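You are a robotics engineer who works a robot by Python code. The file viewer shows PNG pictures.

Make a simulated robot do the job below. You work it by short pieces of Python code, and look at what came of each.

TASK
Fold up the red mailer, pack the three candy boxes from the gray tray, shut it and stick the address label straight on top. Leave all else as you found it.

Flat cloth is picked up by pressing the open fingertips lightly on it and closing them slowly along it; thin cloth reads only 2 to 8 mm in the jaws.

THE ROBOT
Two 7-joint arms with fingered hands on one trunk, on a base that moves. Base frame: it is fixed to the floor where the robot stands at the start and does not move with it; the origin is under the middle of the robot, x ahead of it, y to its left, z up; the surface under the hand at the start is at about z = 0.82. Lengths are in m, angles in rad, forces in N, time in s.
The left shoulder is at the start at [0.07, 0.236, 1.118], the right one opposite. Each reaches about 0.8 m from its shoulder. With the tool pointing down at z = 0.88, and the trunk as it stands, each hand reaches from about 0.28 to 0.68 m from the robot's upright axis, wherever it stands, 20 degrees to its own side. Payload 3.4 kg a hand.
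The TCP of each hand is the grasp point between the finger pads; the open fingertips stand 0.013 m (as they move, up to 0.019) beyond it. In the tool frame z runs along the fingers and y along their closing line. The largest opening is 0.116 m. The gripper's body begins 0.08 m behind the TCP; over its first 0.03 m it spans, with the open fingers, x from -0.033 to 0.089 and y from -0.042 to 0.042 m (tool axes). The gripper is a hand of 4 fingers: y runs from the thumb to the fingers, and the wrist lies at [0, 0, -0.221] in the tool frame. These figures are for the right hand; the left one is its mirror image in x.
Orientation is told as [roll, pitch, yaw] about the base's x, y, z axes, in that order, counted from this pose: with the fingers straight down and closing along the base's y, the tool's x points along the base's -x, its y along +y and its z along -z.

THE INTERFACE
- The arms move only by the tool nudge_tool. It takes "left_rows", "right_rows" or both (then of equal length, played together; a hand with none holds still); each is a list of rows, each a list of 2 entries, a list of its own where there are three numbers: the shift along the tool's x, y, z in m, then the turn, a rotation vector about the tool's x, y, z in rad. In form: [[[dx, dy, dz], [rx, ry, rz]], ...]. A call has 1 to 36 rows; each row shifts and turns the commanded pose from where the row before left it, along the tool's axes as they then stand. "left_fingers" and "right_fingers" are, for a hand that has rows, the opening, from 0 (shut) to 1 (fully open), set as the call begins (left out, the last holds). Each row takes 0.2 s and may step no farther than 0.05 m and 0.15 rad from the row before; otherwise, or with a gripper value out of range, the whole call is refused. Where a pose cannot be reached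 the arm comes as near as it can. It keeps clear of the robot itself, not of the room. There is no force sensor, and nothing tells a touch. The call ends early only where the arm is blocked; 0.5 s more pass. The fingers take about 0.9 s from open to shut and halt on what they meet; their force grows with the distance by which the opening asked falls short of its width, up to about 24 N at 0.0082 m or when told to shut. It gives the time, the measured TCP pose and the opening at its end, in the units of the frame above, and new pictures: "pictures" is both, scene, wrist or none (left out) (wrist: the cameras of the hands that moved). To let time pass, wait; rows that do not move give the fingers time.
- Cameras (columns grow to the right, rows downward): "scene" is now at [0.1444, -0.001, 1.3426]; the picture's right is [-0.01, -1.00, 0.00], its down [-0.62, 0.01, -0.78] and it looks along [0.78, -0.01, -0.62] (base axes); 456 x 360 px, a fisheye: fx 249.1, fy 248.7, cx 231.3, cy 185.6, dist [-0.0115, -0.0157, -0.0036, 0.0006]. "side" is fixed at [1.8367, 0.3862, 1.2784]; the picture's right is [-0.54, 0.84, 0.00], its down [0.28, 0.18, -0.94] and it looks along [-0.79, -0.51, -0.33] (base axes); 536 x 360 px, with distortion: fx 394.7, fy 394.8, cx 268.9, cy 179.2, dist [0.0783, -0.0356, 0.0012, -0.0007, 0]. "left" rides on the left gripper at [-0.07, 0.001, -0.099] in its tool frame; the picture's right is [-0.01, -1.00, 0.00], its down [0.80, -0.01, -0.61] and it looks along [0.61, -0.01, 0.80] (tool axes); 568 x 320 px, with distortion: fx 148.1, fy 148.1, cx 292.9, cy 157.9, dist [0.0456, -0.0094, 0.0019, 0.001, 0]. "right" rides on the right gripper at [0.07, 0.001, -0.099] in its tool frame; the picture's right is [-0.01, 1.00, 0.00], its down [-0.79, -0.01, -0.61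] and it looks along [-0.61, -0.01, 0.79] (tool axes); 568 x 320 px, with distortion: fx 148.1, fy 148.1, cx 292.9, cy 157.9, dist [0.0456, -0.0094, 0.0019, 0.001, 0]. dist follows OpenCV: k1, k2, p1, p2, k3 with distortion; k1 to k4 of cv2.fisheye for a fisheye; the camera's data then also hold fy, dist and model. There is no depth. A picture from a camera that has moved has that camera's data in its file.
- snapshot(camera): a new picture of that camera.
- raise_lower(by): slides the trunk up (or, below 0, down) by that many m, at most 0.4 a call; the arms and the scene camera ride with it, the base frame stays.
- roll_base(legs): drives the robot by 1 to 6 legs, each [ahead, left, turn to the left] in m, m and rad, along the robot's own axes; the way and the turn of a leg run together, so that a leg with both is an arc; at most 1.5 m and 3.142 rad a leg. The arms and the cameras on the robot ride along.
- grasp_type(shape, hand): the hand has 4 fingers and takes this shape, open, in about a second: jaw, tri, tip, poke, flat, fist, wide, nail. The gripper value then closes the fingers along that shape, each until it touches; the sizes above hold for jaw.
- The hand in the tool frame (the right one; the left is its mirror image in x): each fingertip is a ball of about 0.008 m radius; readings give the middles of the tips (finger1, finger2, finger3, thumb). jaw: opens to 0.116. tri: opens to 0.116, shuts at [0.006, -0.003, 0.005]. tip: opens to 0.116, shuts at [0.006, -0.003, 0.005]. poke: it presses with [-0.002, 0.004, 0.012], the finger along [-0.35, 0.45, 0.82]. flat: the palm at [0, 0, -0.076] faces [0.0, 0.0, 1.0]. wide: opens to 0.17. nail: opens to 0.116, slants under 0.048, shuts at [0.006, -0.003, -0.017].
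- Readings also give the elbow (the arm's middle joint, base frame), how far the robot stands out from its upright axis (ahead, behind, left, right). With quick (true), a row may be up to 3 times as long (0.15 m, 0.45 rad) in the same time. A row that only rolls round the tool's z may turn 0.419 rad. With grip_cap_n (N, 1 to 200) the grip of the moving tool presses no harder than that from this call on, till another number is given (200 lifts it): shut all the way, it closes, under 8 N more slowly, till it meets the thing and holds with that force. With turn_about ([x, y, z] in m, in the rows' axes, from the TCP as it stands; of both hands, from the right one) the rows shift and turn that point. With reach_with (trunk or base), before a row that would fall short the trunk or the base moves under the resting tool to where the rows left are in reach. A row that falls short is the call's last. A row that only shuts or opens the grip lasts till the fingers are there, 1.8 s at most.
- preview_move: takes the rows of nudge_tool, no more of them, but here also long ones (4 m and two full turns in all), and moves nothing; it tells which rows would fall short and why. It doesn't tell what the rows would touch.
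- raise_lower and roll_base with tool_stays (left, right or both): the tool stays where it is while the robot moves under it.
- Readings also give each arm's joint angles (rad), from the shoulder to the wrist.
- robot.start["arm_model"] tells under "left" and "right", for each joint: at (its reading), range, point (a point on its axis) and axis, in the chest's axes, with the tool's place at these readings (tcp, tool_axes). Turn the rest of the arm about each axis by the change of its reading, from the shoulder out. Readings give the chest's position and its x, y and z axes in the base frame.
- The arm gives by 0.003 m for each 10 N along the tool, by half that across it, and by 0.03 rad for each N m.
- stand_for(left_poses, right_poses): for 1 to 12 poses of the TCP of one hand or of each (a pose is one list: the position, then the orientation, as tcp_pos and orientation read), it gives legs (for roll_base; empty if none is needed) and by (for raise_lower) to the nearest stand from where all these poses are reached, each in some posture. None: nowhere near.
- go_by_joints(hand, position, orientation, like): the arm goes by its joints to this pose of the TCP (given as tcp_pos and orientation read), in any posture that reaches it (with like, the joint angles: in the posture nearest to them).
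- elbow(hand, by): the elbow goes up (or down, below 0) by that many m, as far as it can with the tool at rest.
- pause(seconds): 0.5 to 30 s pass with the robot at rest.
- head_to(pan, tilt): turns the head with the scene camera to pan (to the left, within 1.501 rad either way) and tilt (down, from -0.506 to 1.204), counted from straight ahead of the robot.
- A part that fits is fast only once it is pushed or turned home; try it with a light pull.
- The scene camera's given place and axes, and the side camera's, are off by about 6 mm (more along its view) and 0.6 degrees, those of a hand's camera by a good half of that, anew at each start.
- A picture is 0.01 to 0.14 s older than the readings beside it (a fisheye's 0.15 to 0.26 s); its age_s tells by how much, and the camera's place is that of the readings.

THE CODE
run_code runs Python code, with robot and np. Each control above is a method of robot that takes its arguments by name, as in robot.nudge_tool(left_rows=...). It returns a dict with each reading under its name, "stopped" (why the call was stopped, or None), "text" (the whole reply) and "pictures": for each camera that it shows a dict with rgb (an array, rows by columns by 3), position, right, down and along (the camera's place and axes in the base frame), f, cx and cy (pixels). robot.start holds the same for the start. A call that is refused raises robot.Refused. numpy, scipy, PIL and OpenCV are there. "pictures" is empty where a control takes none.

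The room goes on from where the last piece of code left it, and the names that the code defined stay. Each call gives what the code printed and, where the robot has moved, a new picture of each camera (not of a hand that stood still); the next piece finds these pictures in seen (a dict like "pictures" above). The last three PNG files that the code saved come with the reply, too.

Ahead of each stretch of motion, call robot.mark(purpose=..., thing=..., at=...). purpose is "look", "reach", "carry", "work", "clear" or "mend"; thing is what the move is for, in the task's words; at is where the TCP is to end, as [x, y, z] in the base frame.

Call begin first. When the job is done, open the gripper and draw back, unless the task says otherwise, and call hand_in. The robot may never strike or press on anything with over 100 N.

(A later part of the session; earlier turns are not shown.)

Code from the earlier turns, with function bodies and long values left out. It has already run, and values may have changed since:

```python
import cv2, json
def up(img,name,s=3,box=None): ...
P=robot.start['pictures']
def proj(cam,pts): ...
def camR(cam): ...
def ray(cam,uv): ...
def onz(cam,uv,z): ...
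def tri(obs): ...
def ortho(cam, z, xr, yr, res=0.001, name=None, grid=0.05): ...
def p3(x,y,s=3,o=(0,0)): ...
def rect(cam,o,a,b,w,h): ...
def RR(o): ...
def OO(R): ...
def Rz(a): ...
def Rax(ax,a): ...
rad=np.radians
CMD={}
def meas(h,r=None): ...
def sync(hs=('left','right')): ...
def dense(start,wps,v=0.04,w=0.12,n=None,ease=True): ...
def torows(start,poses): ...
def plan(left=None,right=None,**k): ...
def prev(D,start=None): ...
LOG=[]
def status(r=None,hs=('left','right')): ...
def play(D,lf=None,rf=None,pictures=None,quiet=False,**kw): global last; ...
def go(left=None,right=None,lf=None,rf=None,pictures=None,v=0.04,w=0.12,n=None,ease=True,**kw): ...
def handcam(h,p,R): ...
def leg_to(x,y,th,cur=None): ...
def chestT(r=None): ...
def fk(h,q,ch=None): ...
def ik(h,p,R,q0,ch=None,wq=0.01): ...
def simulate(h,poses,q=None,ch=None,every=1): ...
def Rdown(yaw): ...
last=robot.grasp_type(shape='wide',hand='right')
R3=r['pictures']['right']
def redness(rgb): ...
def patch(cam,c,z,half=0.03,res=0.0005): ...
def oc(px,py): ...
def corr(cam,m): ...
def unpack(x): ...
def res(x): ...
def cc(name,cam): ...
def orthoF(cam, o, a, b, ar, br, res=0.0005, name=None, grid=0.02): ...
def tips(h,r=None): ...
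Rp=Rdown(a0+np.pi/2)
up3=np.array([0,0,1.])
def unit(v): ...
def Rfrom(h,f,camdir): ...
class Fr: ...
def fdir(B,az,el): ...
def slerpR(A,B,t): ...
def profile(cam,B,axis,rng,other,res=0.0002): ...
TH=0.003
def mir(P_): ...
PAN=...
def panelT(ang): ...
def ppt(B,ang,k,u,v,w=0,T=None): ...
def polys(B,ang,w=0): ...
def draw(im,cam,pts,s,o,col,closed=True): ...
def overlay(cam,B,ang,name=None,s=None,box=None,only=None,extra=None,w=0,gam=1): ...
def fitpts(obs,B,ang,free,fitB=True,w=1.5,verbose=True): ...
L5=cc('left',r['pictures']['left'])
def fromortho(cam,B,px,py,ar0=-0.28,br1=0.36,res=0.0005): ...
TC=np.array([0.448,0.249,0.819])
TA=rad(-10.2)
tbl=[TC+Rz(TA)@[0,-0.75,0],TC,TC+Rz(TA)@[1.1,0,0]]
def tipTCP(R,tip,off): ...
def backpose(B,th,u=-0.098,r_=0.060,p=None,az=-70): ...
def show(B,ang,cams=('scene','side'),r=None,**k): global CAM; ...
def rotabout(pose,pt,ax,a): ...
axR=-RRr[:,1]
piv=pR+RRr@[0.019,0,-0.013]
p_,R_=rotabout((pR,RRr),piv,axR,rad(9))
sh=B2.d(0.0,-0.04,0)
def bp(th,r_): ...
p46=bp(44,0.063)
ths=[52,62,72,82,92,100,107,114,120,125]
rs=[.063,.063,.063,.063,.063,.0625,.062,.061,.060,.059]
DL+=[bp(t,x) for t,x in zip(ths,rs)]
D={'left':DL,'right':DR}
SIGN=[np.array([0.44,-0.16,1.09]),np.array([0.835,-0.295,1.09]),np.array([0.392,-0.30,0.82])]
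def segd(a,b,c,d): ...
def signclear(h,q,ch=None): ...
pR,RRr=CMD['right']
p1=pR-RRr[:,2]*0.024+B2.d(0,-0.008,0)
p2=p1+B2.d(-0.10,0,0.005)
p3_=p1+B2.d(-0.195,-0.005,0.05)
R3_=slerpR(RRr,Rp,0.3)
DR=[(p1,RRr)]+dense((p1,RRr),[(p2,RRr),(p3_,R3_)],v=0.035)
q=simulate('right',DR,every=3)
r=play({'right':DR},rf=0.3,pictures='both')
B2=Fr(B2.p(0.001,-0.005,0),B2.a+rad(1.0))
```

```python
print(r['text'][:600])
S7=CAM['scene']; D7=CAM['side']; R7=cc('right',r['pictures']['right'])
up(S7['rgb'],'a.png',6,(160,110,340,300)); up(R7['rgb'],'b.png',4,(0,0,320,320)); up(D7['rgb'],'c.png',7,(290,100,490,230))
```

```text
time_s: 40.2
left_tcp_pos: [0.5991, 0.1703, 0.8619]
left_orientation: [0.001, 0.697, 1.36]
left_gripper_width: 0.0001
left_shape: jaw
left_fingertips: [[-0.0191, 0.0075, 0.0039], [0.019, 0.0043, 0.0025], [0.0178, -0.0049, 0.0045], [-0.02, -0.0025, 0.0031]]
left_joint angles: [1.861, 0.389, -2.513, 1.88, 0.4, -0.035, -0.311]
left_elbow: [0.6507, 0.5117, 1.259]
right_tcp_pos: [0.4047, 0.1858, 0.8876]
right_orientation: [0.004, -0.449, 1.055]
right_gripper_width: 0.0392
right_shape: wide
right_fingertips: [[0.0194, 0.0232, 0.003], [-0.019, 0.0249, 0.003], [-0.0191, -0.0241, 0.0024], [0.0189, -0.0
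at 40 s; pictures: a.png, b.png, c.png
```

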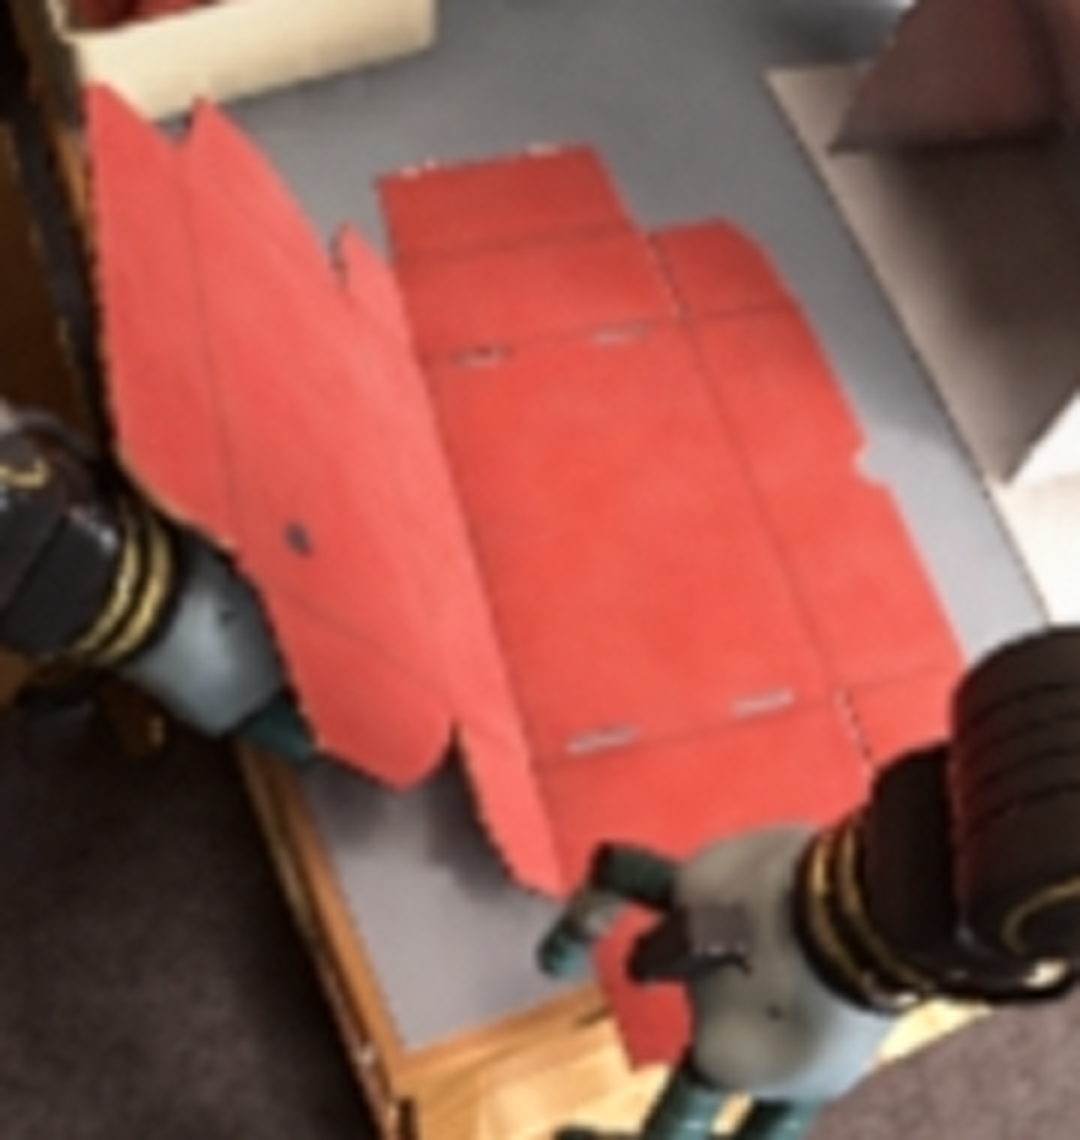

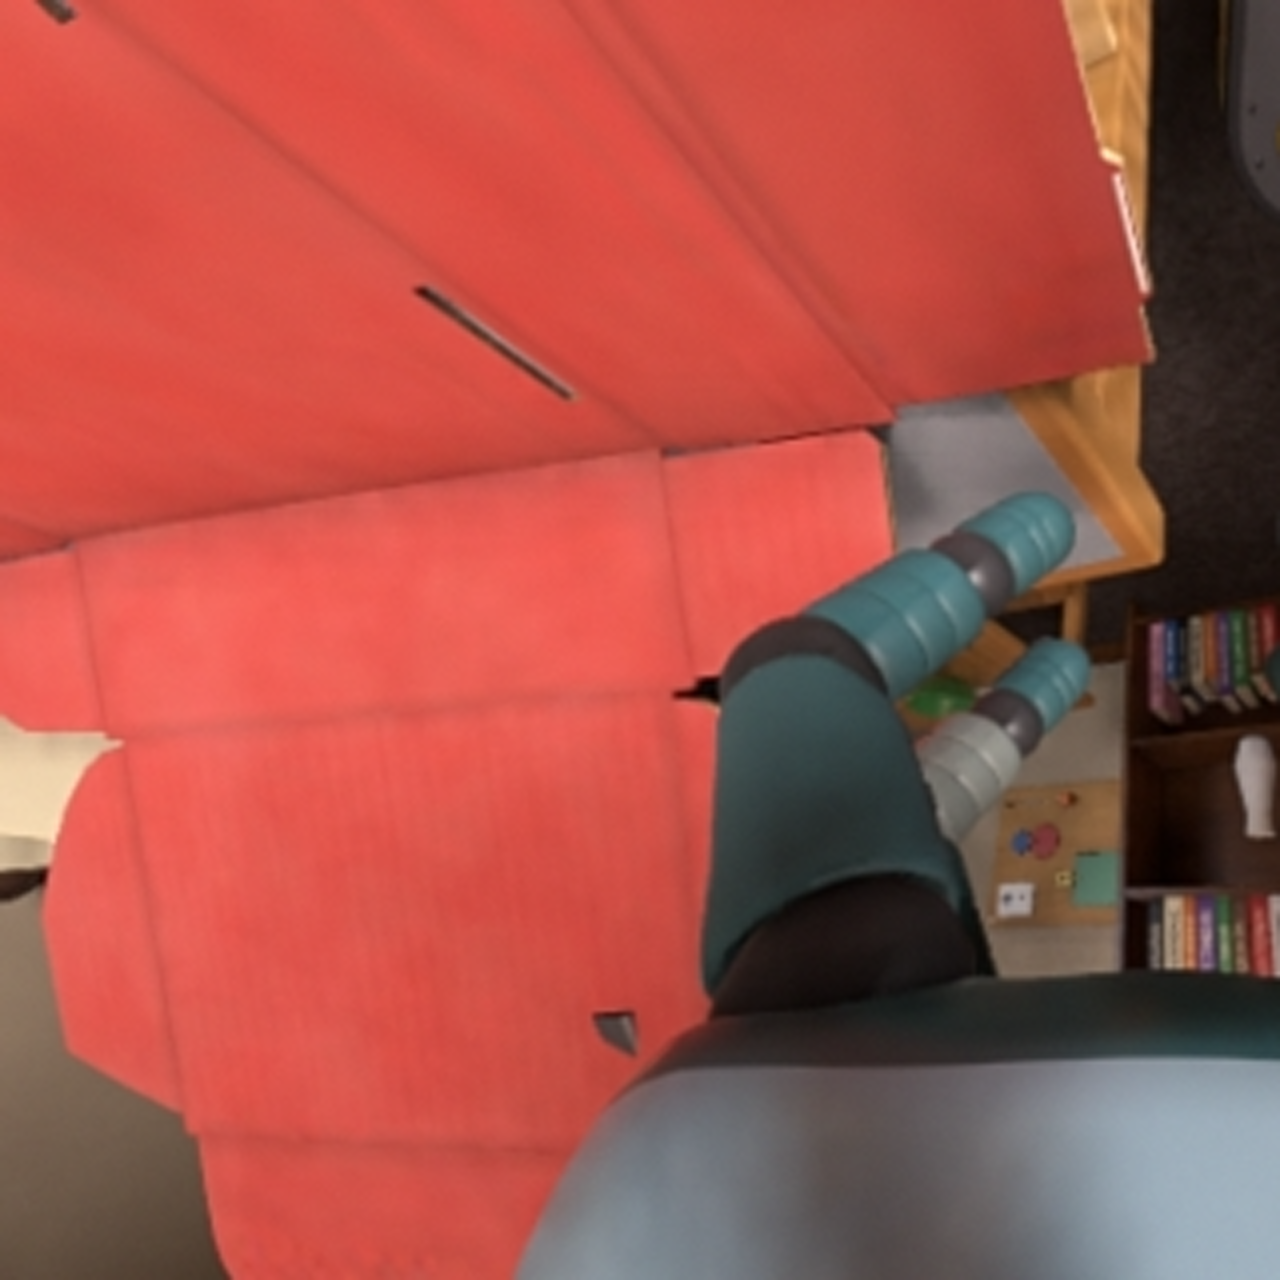

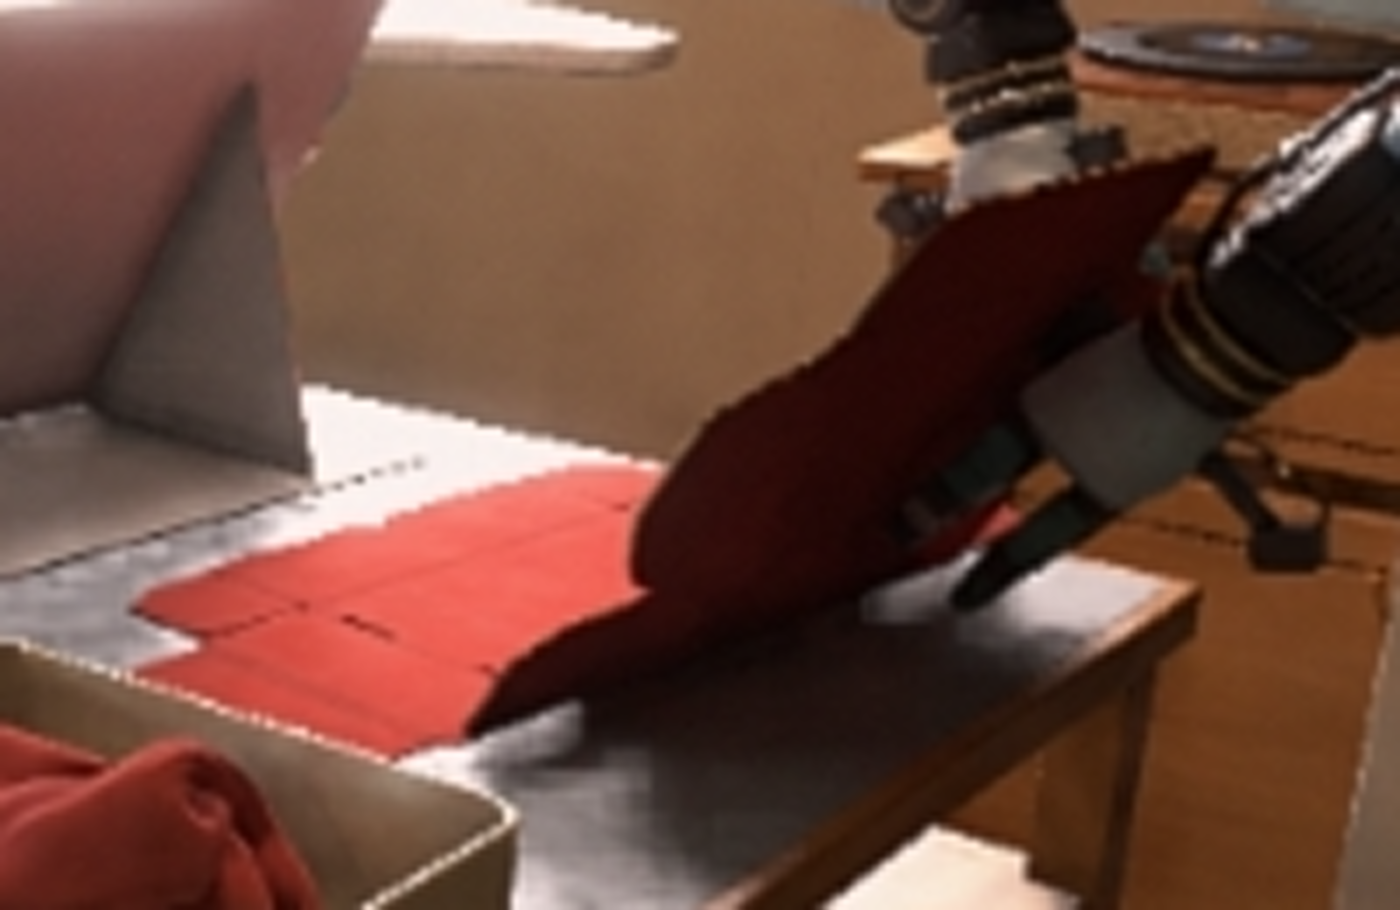

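```python
print(r['text'][600:])
o=(160,110)
obs=[(S7,'floor',(-112.5,38),p3(602,741,6,o)),(S7,'floor',(-112.5,-38),p3(762,702,6,o)),(S7,'floor',(112.5,38),p3(480,357,6,o)),(S7,'floor',(112.5,-38),p3(622,335,6,o)),
(S7,'iR',(261,65.5),p3(379,178,6,o)),(S7,'iR',(261,-65.5),p3(592,145,6,o)),(S7,'front',(0,-129),p3(858,462,6,o)),(S7,'dR',(167.5,253),p3(199,96,6,o)),(S7,'dL',(-167.5,203),p3(402,791,6,o)),(S7,'dL',(-167.5,253),p3(318,750,6,o)),(S7,'tuck',(98,337),p3(93,83,6,o)),
(R7,'floor',(-112.5,23),p3(420,290,4)),(R7,'floor',(-112.5,53),p3(570,398,4)),(R7,'back',(-115.6,71.4),p3(660,452,4)),(R7,'back',(115.6,71.4),p3(75,545,4)),(R7,'back',(115.6,139.6),p3(105,738,4)),(R7,'lid',(-107.4,139.6),p3(672,694,4)),(R7,'lid',(107.4,279.8),p3(186,1133,4)),(R7,'iL',(-261,65.5),p3(1148,357,4))]
B3,A3=fitpts(obs,Fr([0.62,0.04],rad(-19)),{'back':60},['back','lid','tuck'])
print(B3.inv(tips('left')).round(4))
_=overlay(S7,B3,A3,'a.png',extra=[tbl]); _=overlay(R7,B3,A3,'b.png',extra=[tbl],w=1.5); _=overlay(D7,B3,A3,'c.png',extra=[tbl])
```

```text
247, 0.0028]]
right_joint angles: [0.836, 1.103, -1.407, 2.51, -2.082, 1.096, 1.384]
right_elbow: [0.1491, -0.1155, 1.1071]
right hand out of reach, approached as far as the arm can: row 8 (row 8: joint 4 at its end (1 is at the shoulder); short by 0.015 m and 0.017 rad)
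right joints allow a turn about the tool's z of: [2.443, -4.538]
trunk travel left (down, up): [-0.714, 0.226]
robot x, y, heading: [0.2098, 0.38, -0.499]
stands out: [0.489, 0.263, 0.394, 0.531]
chest position: [0.2117, 0.3783, 1.2101]
chest axes: [[0.8786, -0.4776, -0.0025], [0.4776, 0.8786, 0.0005], [0.0019, -0.0016, 1.0]]
head pan, tilt: [-0.051, 0.918]
c [0.6278 0.0254 0.822 ] a -19.35 {'back': np.float64(59.7), 'lid': np.float64(1.2), 'tuck': np.float64(-2.9)} res [[-0.8, -0.6], [-0.4, -0.2], [-0.3, -0.2], [-0.7, -0.5], [-1.1, -0.3], [-0.6, 0.0], [-0.8, 1.0], [-0.3, -1.1], [-0.8, -0.8], [0.1, -0.9], [-1.2, -1.6], [1.8, -0.6], [2.1, 0.2], [-1.4, -2.2], [0.1, -2.4], [0.8, -1.4], [-1.9, -3.1], [-0.6, -1.6], [0.1, -0.8]]
[[-0.084   0.1383  0.0247]
 [-0.0773  0.1106  0.0502]
 [-0.0681  0.1114  0.0479]
 [-0.0743  0.1408  0.0247]]
a.png box (157, 107, 338, 303) s 5.102
b.png box (0, 73, 301, 320) s 4.049
c.png box (286, 105, 479, 228) s 7.772
at 40 s; pictures: a.png, b.png, c.png
```

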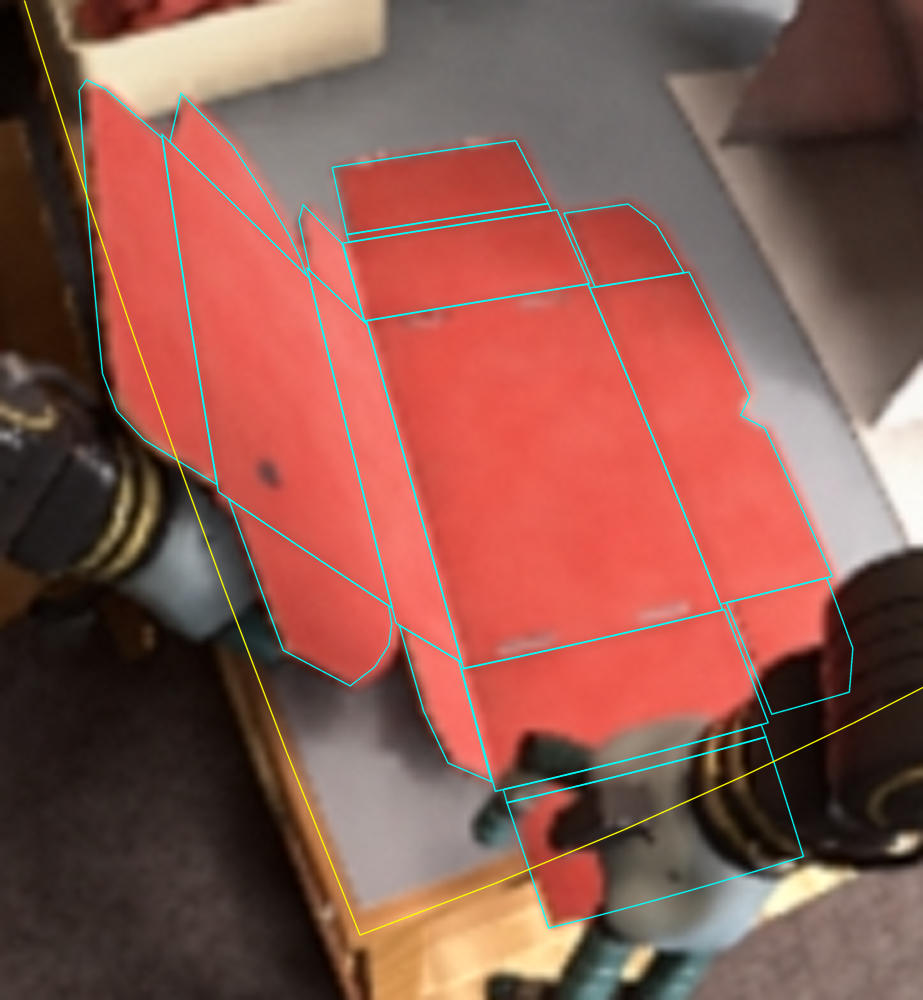

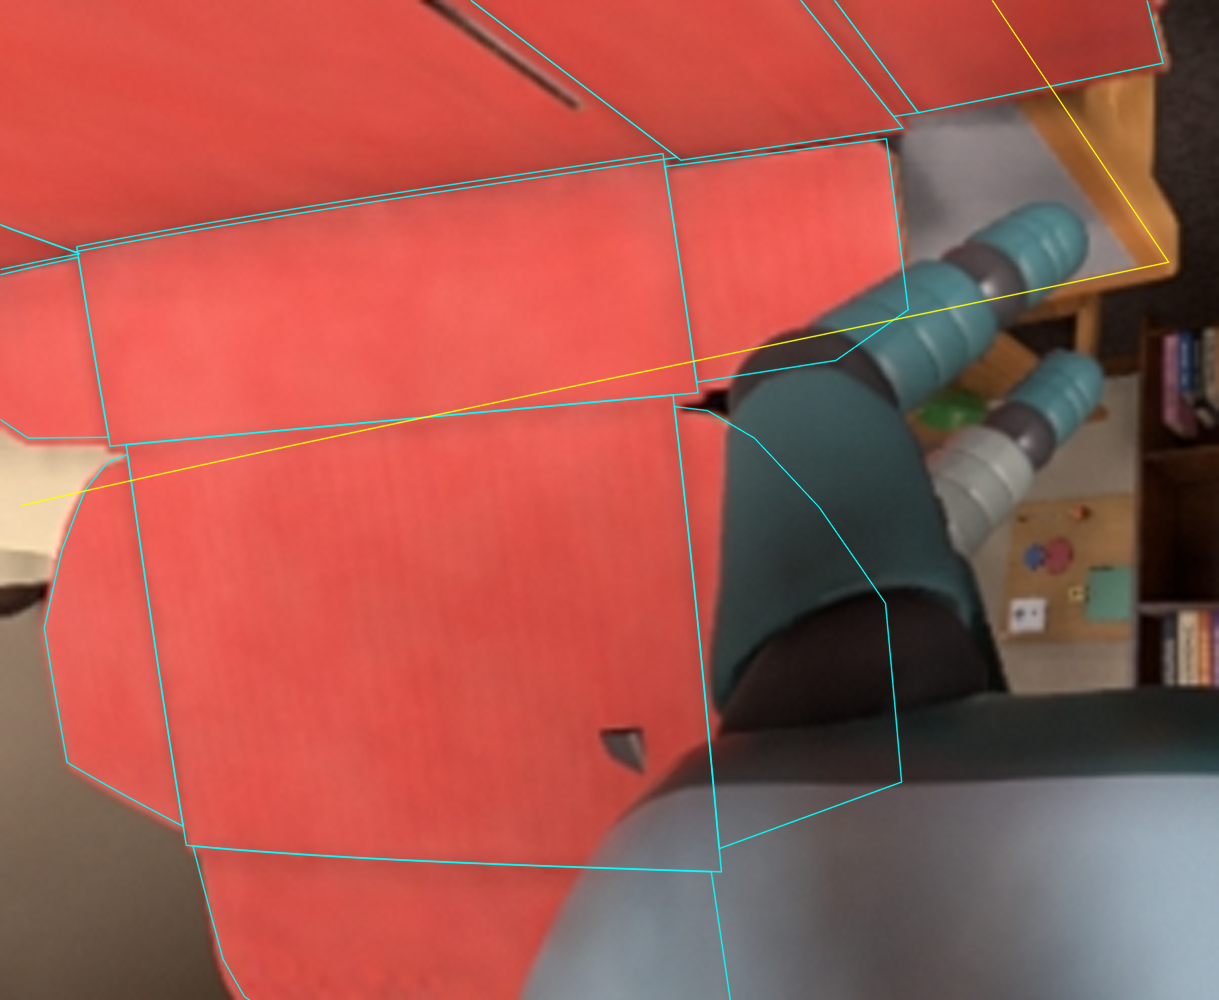

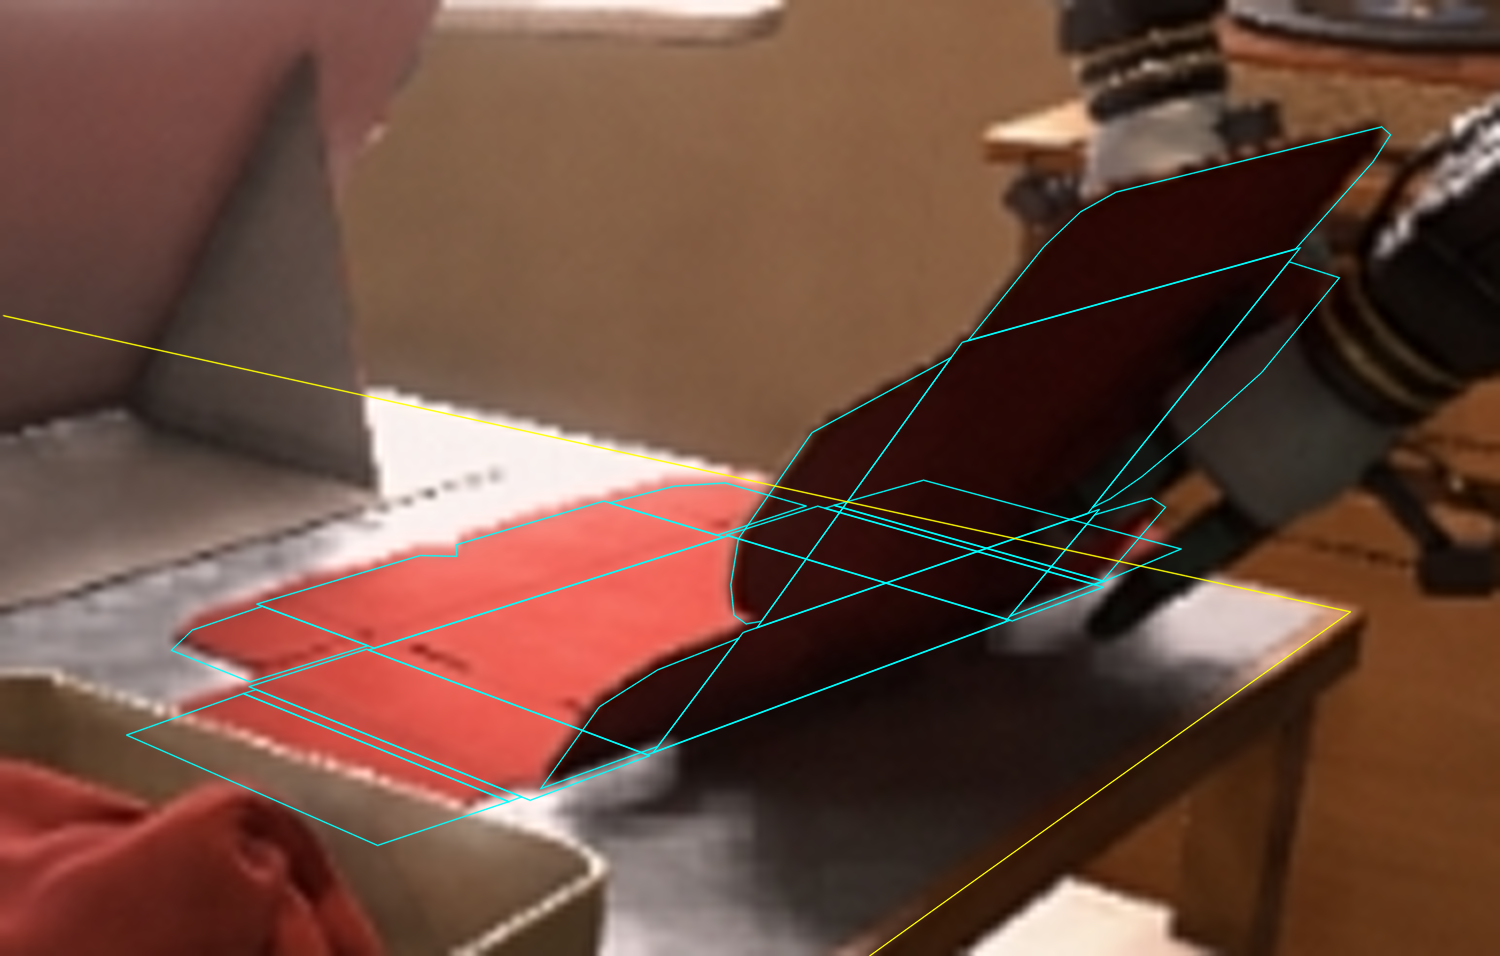

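```python
def toolpt(h,cam,r_,uv,x):
    p,R=meas(h,r_); d=ray(cam,uv)@R; o=(cam['position']-p)@R; t=(x-o[0])/d[:,0]; return (o+d*t[:,None]).round(4)
print('open',toolpt('right',cc('right',P['right']),robot.start,[p3(622,400),p3(575,500),p3(625,735),p3(1140,400),p3(1205,490),p3(1135,735)],0.019))
print('wide',toolpt('right',cc('right',R3),LOG[1],[p3(460,430),p3(510,525),p3(625,730),p3(1310,425),p3(1270,500),p3(1140,730)],0.019))
print('0.3',toolpt('right',R7,LOG[-1],[p3(1035,530,4),p3(975,570,4),p3(800,680,4),p3(850,980,4)],0.019))
print('shut',toolpt('left',L5,LOG[3],[p3(600,250,2),p3(735,310,2),p3(830,530,2)],-0.019))
print(LOG[-1]['right_fingertips'])
```

```text
open [[ 0.019  -0.0681  0.0031]
 [ 0.019  -0.0584 -0.0372]
 [ 0.019  -0.0295 -0.0791]
 [ 0.019   0.0664  0.0012]
 [ 0.019   0.062  -0.035 ]
 [ 0.019   0.0292 -0.079 ]]
wide [[ 0.019  -0.0958 -0.0148]
 [ 0.019  -0.0641 -0.0462]
 [ 0.019  -0.029  -0.0798]
 [ 0.019   0.0945 -0.0153]
 [ 0.019   0.0693 -0.0406]
 [ 0.019   0.0289 -0.0798]]
0.3 [[ 0.019  -0.0256  0.0007]
 [ 0.019  -0.0332 -0.0141]
 [ 0.019  -0.049  -0.0425]
 [ 0.019  -0.0256 -0.0802]]
shut [[-0.019  -0.0025 -0.0003]
 [-0.019  -0.0357 -0.0352]
 [-0.019  -0.0286 -0.0823]]
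[[0.0194, 0.0232, 0.003], [-0.019, 0.0249, 0.003], [-0.0191, -0.0241, 0.0024], [0.0189, -0.0247, 0.0028]]
at 40 s; pictures: none, as the robot has not moved
```

```python
def tipyz(y):
    return np.interp(y,[0.004,0.024,0.045,0.066,0.08,0.094],[0.003,0.003,0.005,0.005,-0.002,-0.013])
def handspheres(h,y):
    """y: half distance of tip centres; returns (name,centre,radius) in the tool frame"""
    out=[]; b=np.array([0.028,-0.087]); t=np.array([y,tipyz(y)]); d=np.linalg.norm(t-b); e=(t-b)/d
    L1,L2=0.052,0.050; a=(L1**2-L2**2+d*d)/(2*d); k=b+e*a+np.array([e[1],-e[0]])*np.sqrt(max(L1**2-a*a,0))
    cs=1 if h=='right' else -1
    for x in (0.019,-0.019):
        for sy in (1,-1):
            tag=('c' if x*cs>0 else 'b')+('+' if sy>0 else '-')
            out.append(('tip'+tag,[x,sy*t[0],t[1]],0.008))
            for s in np.linspace(0.15,1,7): p=t+(k-t)*s; out.append(('dist'+tag,[x,sy*p[0],p[1]],0.008+0.0025*s))
            for s in np.linspace(0.15,1,6): p=k+(b-k)*s; out.append(('prox'+tag,[x,sy*p[0],p[1]],0.012))
    for x in (-0.018,0,0.018):
        for yy in (-0.027,0,0.027):
            for z in (-0.091,-0.11): out.append(('palm',[x,yy,z],0.015))
    for z in (-0.135,-0.155,-0.175): out.append(('neck',[0,0,z],0.036))
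    out.append(('wrist',[0,0,-0.221],0.05)); out.append(('cam',[cs*0.074,0,-0.103],0.019)); out.append(('cam',[cs*0.05,0,-0.12],0.01))
    return out
def ptpoly(pts,poly2):
    """distance of 3D points (panel coords) to a flat polygon at w=0"""
    c=np.array(poly2,np.float32).reshape(-1,1,2)
    d=np.array([max(0,-cv2.pointPolygonTest(c,(float(p[0]*1000),float(p[1]*1000)),True)) for p in pts])/1000
    return np.hypot(d,pts[:,2])
def clear(h,pose,y,B,ang,lim=0.012,skip=(),pr=True):
    sp=handspheres(h,y); C=pose[0]+np.array([s[1] for s in sp])@pose[1].T; rr=np.array([s[2] for s in sp]); T=panelT(ang); Cb=B.inv(C); out={}
    def add(k,d):
        for i in np.argsort(d):
            if d[i]>lim: break
            nm=sp[i][0]
            if (k,nm) not in out: out[(k,nm)]=round(float(d[i])*1000,1)
    for k in PAN:
        if k in skip: continue
        loc=(Cb-T[k][1])@T[k][0]; add(k,ptpoly(loc,PAN[k][3])-rr-TH/2)
    if 'table' not in skip:
        t=(C-TC)@Rz(TA); dx=np.maximum(-0.003-t[:,0],0); dy=np.maximum(t[:,1]-0.003,0); dz=np.maximum(np.maximum(t[:,2],-0.04-t[:,2]),0)
        add('table',np.sqrt(dx*dx+dy*dy+dz*dz)-rr)
    if pr:
        best={}
        for (k,nm),d in out.items(): best.setdefault(k,[]).append('%s %.0f'%(nm,d))
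        print('  ',h,' | '.join('%s: %s'%(k,', '.join(v[:4])) for k,v in best.items()))
    return out
def handhand(pl,yl,pr_,yr):
    a=handspheres('left',yl); b=handspheres('right',yr)
    A=pl[0]+np.array([s[1] for s in a])@pl[1].T; Bq=pr_[0]+np.array([s[1] for s in b])@pr_[1].T
    d=np.linalg.norm(A[:,None]-Bq[None],axis=2)-np.array([s[2] for s in a])[:,None]-np.array([s[2] for s in b])[None]
    i,j=np.unravel_index(d.argmin(),d.shape); return round(float(d.min()),3),a[i][0],b[j][0]
def okprev(D):
    kw={}
    for h,d in D.items():
        if len(d)>36:
            idx=np.unique(np.round(np.linspace(0,len(d)-1,36)).astype(int)); d=[d[i] for i in idx]
        kw[h+'_rows']=torows(CMD[h],d)
    t=robot.preview_move(**kw)['text']; ok=t.startswith('every row is in reach')
    if not ok: print(t)
    return ok
_play0=play
def play(D,*a,force=False,**k):
    if not force and not okprev(D): raise RuntimeError('preview says short')
    r=_play0(D,*a,**k)
    if 'out of reach' in r['text']: print('SHORT',[l for l in r['text'].split('\n') if 'out of reach' in l]); sync(D.keys())
    return r
sync(('right',))
RH=Rfrom('right',fdir(B3,50,-45),-up3)
holdR=(tipTCP(RH,B3.p(-0.095,-0.052,0.008),[0.019,0,0.003]),RH)
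for th in (135,142,148): print(th); clear('right',holdR,0.008,B3,{'back':th})
DR=dense(CMD['right'],[(holdR[0]+B3.d(-0.03,-0.015,0.035),RH),(holdR[0]+[0,0,0.004],RH)],v=0.035)
print(okprev({'right':DR})); q=simulate('right',DR,every=2); print(signclear('right',q))
for p in DR: clear('right',p,0.008,B3,{'back':60},lim=0.02)
```

```text
135
   right floor: tipc+ 0, tipc- 0, distc- 4, distc+ 4 | front: distc- 6, tipc- 8 | dL: palm 6, proxb+ 10 | oL: distc+ 8, tipc+ 11 | table: tipc+ 3, tipc- 3, distc- 7, distc+ 7
142
   right floor: tipc+ 0, tipc- 0, distc- 4, distc+ 4 | front: distc- 6, tipc- 8 | lid: palm 3, distb+ 6, proxb+ 9, neck 11 | tuck: palm 5 | dL: palm -16, proxb+ -10, distb+ -2, neck 1 | oL: distc+ 8, tipc+ 11 | table: tipc+ 3, tipc- 3, distc- 7, distc+ 7
148
   right floor: tipc+ 0, tipc- 0, distc- 4, distc+ 4 | front: distc- 6, tipc- 8 | lid: palm -12, proxb- -8, distb+ -4, neck 7 | tuck: palm -11, proxb- -1, neck 8 | dL: palm -15, distb+ -10, proxb+ -10, neck -4 | oL: distc+ 8, tipc+ 11 | table: tipc+ 3, tipc- 3, distc- 7, distc+ 7
True
0 [0.409 0.161 0.888] q [ 0.84  1.2  -1.38  2.49 -2.    1.02  1.31] elb [ 0.127 -0.123  1.126] wr [0.355 0.075 1.085] e 0.0000 0.000
2 [0.432 0.079 0.887] q [ 0.83  1.41 -1.33  2.35 -1.74  0.77  1.05] elb [ 0.081 -0.122  1.163] wr [ 0.35  -0.01   1.072] e 0.0000 0.000
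4 [0.462 0.027 0.885] q [ 0.82  1.44 -1.32  2.19 -1.56  0.62  0.93] elb [ 0.076 -0.121  1.167] wr [ 0.353 -0.06   1.056] e 0.0000 0.000
6 [0.497 0.009 0.881] q [ 0.79  1.38 -1.32  2.1  -1.56  0.47  1.02] elb [ 0.086 -0.122  1.155] wr [ 0.363 -0.071  1.037] e 0.0000 0.000
8 [0.531 0.014 0.85 ] q [ 0.79  1.21 -1.34  1.95 -1.63  0.47  1.05] elb [ 0.121 -0.121  1.125] wr [ 0.396 -0.066  1.006] e 0.0000 0.000
[np.float64(0.324), np.float64(0.128), np.float64(0.128)]
   right 
   right 
   right 
   right 
   right 
   right 
   right 
   right floor: tipc+ 17, tipc- 17 | front: tipc- 18 | oL: tipc+ 18
   right floor: tipc+ 4, tipc- 4, distc- 8, distc+ 8 | front: distc- 10, tipc- 10, tipc+ 18 | oL: distc+ 11, tipc+ 13 | table: tipc+ 7, tipc- 7, distc- 11, distc+ 11
at 40 s; pictures: scene, side
```

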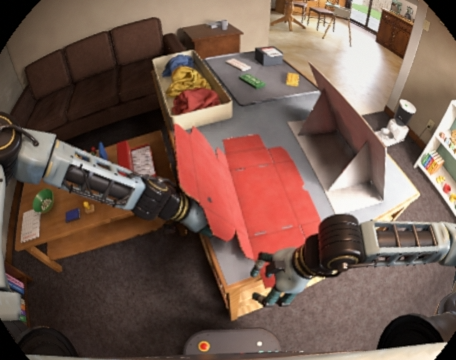

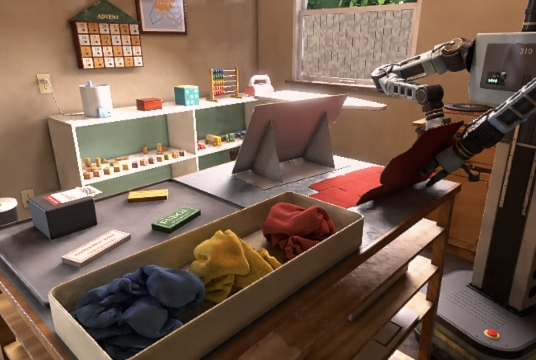

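```python
for az,el,u_,v_ in ((50,-45,-0.095,-0.085),(45,-43,-0.10,-0.095),(58,-43,-0.10,-0.085),(40,-45,-0.10,-0.10)):
    RH=Rfrom('right',fdir(B3,az,el),-up3)
    holdR=(tipTCP(RH,B3.p(u_,v_,0.008),[0.019,0,0.003]),RH)
    print(az,el,u_,v_)
    for th in (142,148): clear('right',holdR,0.008,B3,{'back':th},skip=('table','floor','front','oL','eFL'))
    q=simulate('right',[holdR],q); print(signclear('right',q), B3.inv(holdR[0]+RH@[0.074,0,-0.103]).round(3))
print(B3.inv(np.array(SIGN+[[0.459,-0.123,0.82],[0.846,-0.284,0.82]])).round(3))
```

```text
50 -45 -0.095 -0.085
   right dL: palm 8, proxb+ 10
   right lid: palm 2, distb+ 11, proxb+ 11 | tuck: palm 0, proxb- 9, neck 10 | dL: proxb+ -9, palm -8, distb+ 4
0 [ 0.52  -0.018  0.846] q [ 0.75  1.26 -1.3   1.89 -1.42  0.48  0.81] elb [ 0.109 -0.121  1.13 ] wr [ 0.385 -0.097  1.002] e 0.0000 0.000
[np.float64(0.335), np.float64(0.107), np.float64(0.107)] [-0.168 -0.172  0.044]
45 -43 -0.1 -0.095
   right 
   right dL: proxb+ -2, palm 2, distb+ 8
0 [ 0.512 -0.026  0.846] q [ 0.72  1.31 -1.31  1.93 -1.44  0.37  0.88] elb [ 0.096 -0.12   1.138] wr [ 0.366 -0.097  0.997] e 0.0000 0.000
[np.float64(0.348), np.float64(0.119), np.float64(0.119)] [-0.181 -0.176  0.04 ]
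58 -43 -0.1 -0.085
   right 
   right lid: palm 8 | tuck: palm 4, neck 11, proxb- 12 | dL: proxb+ -2, palm 2, distb+ 7
0 [ 0.514 -0.015  0.846] q [ 0.69  1.24 -1.22  1.81 -1.18  0.59  0.47] elb [ 0.11  -0.119  1.124] wr [ 0.387 -0.116  0.997] e 0.0000 0.000
[np.float64(0.334), np.float64(0.092), np.float64(0.092)] [-0.161 -0.183  0.04 ]
40 -45 -0.1 -0.1
   right 
   right dL: proxb+ -4, palm 0, distb+ 9
0 [ 0.511 -0.032  0.846] q [ 0.63  1.31 -1.2   1.97 -1.73  0.4   1.2 ] elb [ 0.091 -0.118  1.134] wr [ 0.364 -0.087  1.002] e 0.0000 0.000
[np.float64(0.352), np.float64(0.125), np.float64(0.125)] [-0.187 -0.173  0.044]
[[-0.116 -0.237  0.268]
 [ 0.302 -0.234  0.268]
 [-0.115 -0.385 -0.002]
 [-0.11  -0.196 -0.002]
 [ 0.308 -0.22  -0.002]]
at 40 s; pictures: none, as the robot has not moved
```

```python
RH=Rfrom('right',fdir(B3,45,-43),-up3)
holdR=(tipTCP(RH,B3.p(-0.10,-0.095,0.008),[0.019,0,0.003]),RH)
DR=dense(CMD['right'],[(holdR[0]+B3.d(-0.03,0.0,0.04),RH),(holdR[0]+[0,0,0.006],RH)],v=0.035)+[(holdR[0]+[0,0,z_],RH) for z_ in (0.0,-0.003)]
q=np.array(last['right_joint angles'])
for p in DR:
    q,_,_=ik('right',p[0],p[1],q); print(signclear('right',q),end=' ')
robot.mark(purpose='mend',thing='red mailer: hold it down',at=DR[-1][0].round(3).tolist())
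r=play({'right':DR},rf=0.0,pictures='both')
print(r['right_fingertips']); print(B3.inv(tips('right')).round(4))
show(B3,A3,('scene','right'))
```

```text
[np.float64(0.319), np.float64(0.235), np.float64(0.252)] [np.float64(0.354), np.float64(0.212), np.float64(0.213)] [np.float64(0.373), np.float64(0.183), np.float64(0.183)] [np.float64(0.381), np.float64(0.162), np.float64(0.162)] [np.float64(0.383), np.float64(0.148), np.float64(0.148)] [np.float64(0.382), np.float64(0.139), np.float64(0.138)] [np.float64(0.378), np.float64(0.134), np.float64(0.133)] [np.float64(0.362), np.float64(0.121), np.float64(0.121)] [np.float64(0.349), np.float64(0.117), np.float64(0.117)] [np.float64(0.347), np.float64(0.119), np.float64(0.119)] [np.float64(0.346), np.float64(0.12), np.float64(0.12)] right [ 0.5127 -0.0254  0.8488] rpy [-0.003 -0.824  0.454] err mm [1.1 1.  5.9] rad [-0.    -0.004  0.004] w 0.0002 q [0.75, 1.307, -1.353, 1.916, -1.41, 0.358, 0.84] elb [0.0982, -0.1215, 1.1413]
t 43.1 stopped None base [0.2098, 0.3801, -0.499] chest [0.2096, 0.3799, 1.2127]
[[0.0179, 0.0043, 0.0058], [-0.0188, 0.0056, 0.0038], [-0.0189, -0.0034, 0.0041], [0.0198, -0.0053, 0.0032]]
[[-0.1003 -0.0887  0.0097]
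 [-0.0848 -0.071   0.038 ]
 [-0.0782 -0.0772  0.0379]
 [-0.0958 -0.0977  0.0101]]
a.png box (157, 107, 338, 303) s 5.102
b.png box (161, 0, 568, 280) s 3.571
at 43 s; pictures: scene, right, side, a.png, b.png
```

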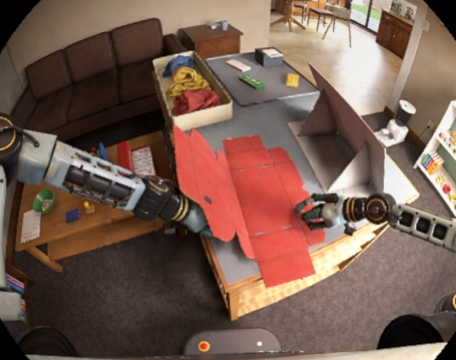

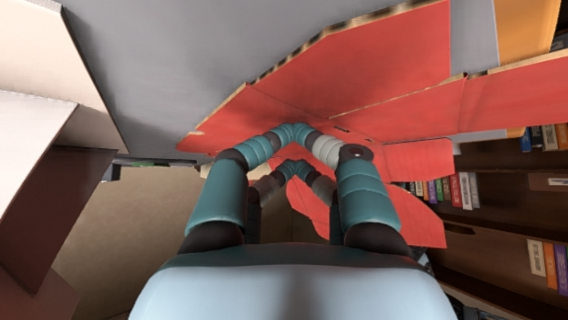

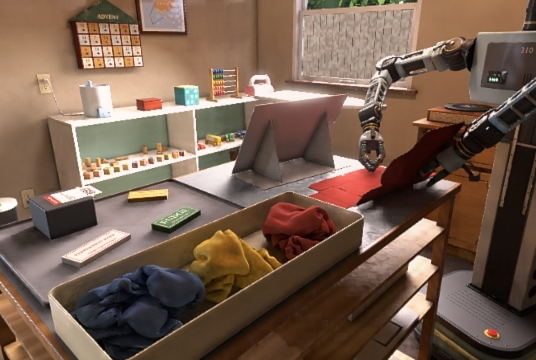

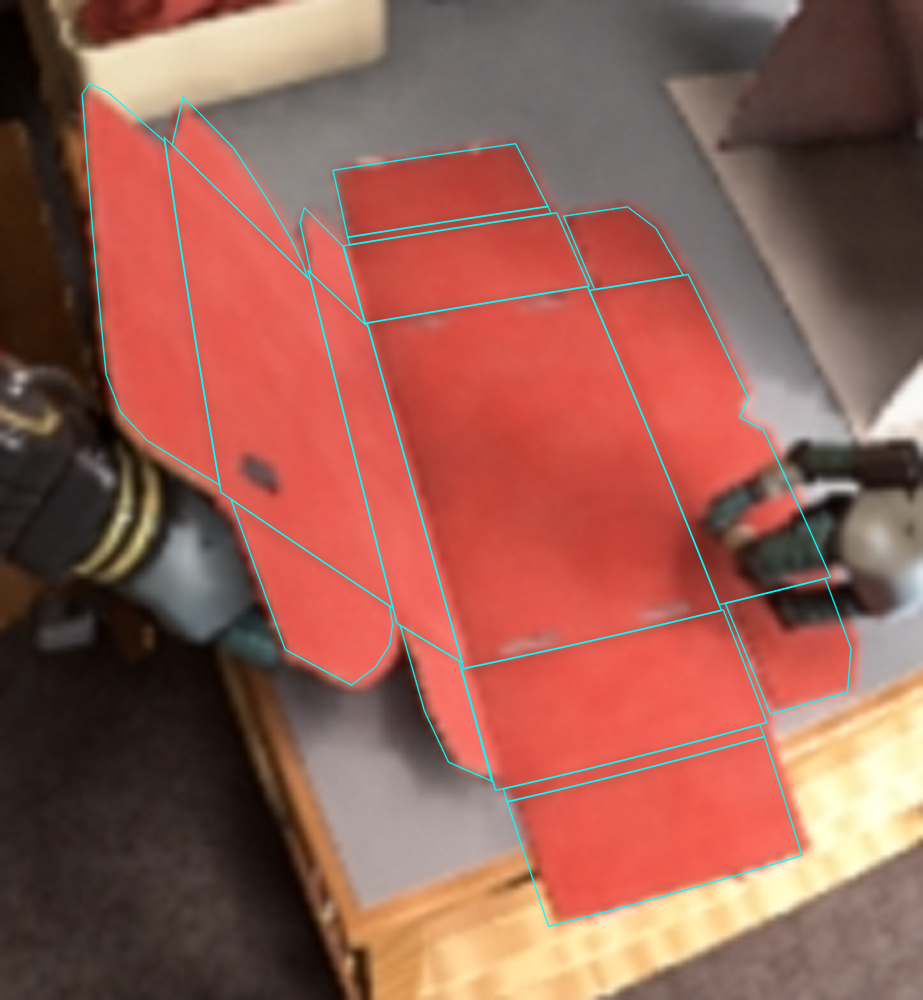

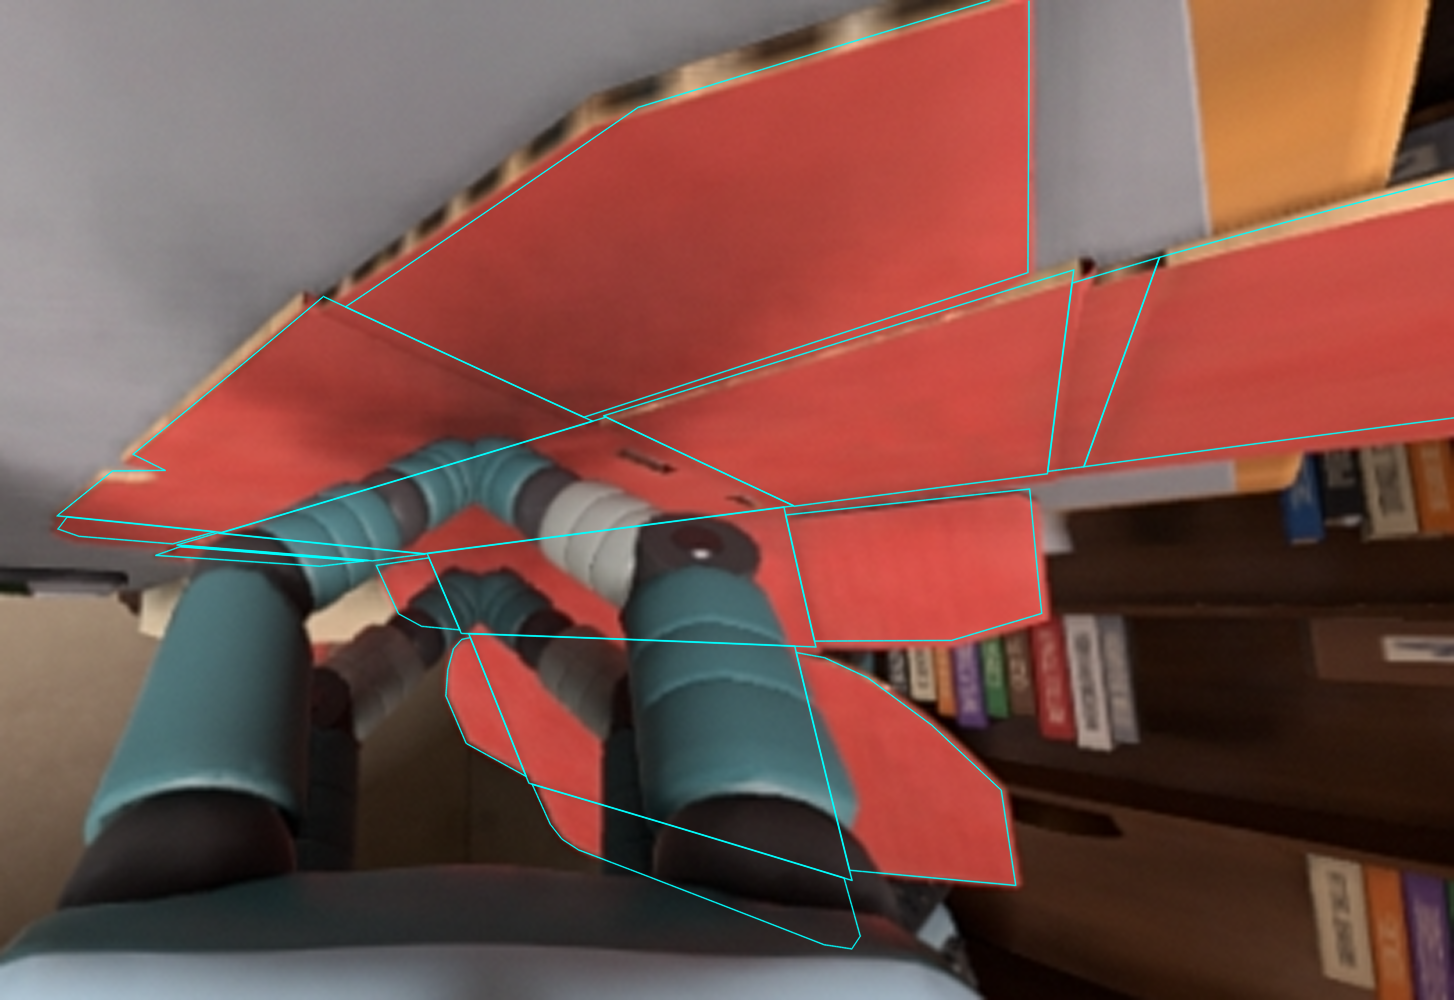

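```python
def bp3(th,r_,u=-0.092): return backpose(B3,th,u=u,r_=r_,p=min(-46,78-th),az=-83)
ths=[66,76,87,98,109,119,127,134,139,142]; rs=[.064,.064,.063,.063,.062,.061,.060,.059,.058,.058]; us=[-0.082,-0.09]+[-0.094]*8
DL=[bp3(t,x,u_) for t,x,u_ in zip(ths,rs,us)]
for t,p in zip(ths,DL): clear('left',p,0.006,B3,{'back':t},lim=0.006)
print(handhand(DL[-1],0.006,CMD['right'],0.006))
robot.mark(purpose='work',thing='red mailer: crease the back wall',at=DL[-1][0].round(3).tolist())
r=play({'left':DL},pictures='both'); status(r,('right',))
print(B3.inv(tips('left')).round(4))
show(B3,{'back':142},('scene','side','right'))
```

```text
left back: tipb+ -1, distb+ 0, tipb- 0, distb- 3 | lid: tipb+ 0, distb+ 0, tipb- 1, distb- 3 | dL: distb+ 3
   left back: tipb+ -1, tipb- 1, distb+ 1, distb- 4 | lid: tipb+ 0, distb+ 1, tipb- 1, distb- 4 | dL: distb+ 3
   left back: tipb+ -1, tipb- 1, distb+ 2, distb- 5 | lid: tipb+ 0, tipb- 2, distb+ 2, distb- 5 | dL: distb+ 3, tipb+ 5
   left back: tipb+ -1, tipb- 1, distb+ 3, distb- 5 | lid: tipb+ 0, tipb- 2, distb+ 3, distb- 6 | dL: distb+ 4, tipb+ 5
   left back: tipb+ -1, tipb- 1, distb+ 4 | lid: tipb+ 1, tipb- 2, distb+ 4 | dL: distb+ 5, tipb+ 6
   left back: tipb+ -1, tipb- 1, distb+ 4 | lid: tipb+ 2, tipb- 3, distb+ 5
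   left back: tipb+ -0, tipb- 1, distb+ 4 | lid: tipb+ 2, tipb- 4, distb+ 6
   left back: tipb+ -0, tipb- 1, distb+ 4 | lid: tipb+ 3, tipb- 4, distb+ 6
   left back: tipb+ -0, tipb- 0, distb+ 4 | lid: tipb+ 4, tipb- 5
   left back: tipb+ -0, tipb- 0, distb+ 4 | lid: tipb+ 4, tipb- 5
(0.085, 'tipb+', 'distb+')
left [0.5552 0.1038 0.8617] rpy [1.000e-03 4.670e-01 1.357e+00] err mm [0.8 0.  3.5] rad [-0.013  0.004  0.001] w 0.0001 q [1.477, 0.291, -1.937, 1.669, 1.344, -0.73, -1.386] elb [0.6465, 0.4748, 1.1705]
t 46.9 stopped None base [0.2098, 0.38, -0.499] chest [0.2095, 0.3813, 1.2119]
right [ 0.5122 -0.0257  0.8498] rpy [-0.005 -0.824  0.452] err mm [0.6 0.7 6.9] rad [-0.001 -0.005  0.001] w 0.0002 q [0.775, 1.311, -1.377, 1.918, -1.408, 0.351, 0.845] elb [0.101, -0.1194, 1.1444]
t 46.9 stopped None base [0.2098, 0.38, -0.499] chest [0.2095, 0.3813, 1.2119]
[[-0.1038  0.0642  0.0276]
 [-0.0951  0.032   0.0463]
 [-0.0874  0.0327  0.0437]
 [-0.094   0.0666  0.0279]]
a.png box (206, 110, 349, 302) s 5.208
b.png box (286, 110, 452, 228) s 8.475
c.png box (151, 0, 568, 320) s 3.125
at 48 s; pictures: scene, left, side, a.png, b.png, c.png
```

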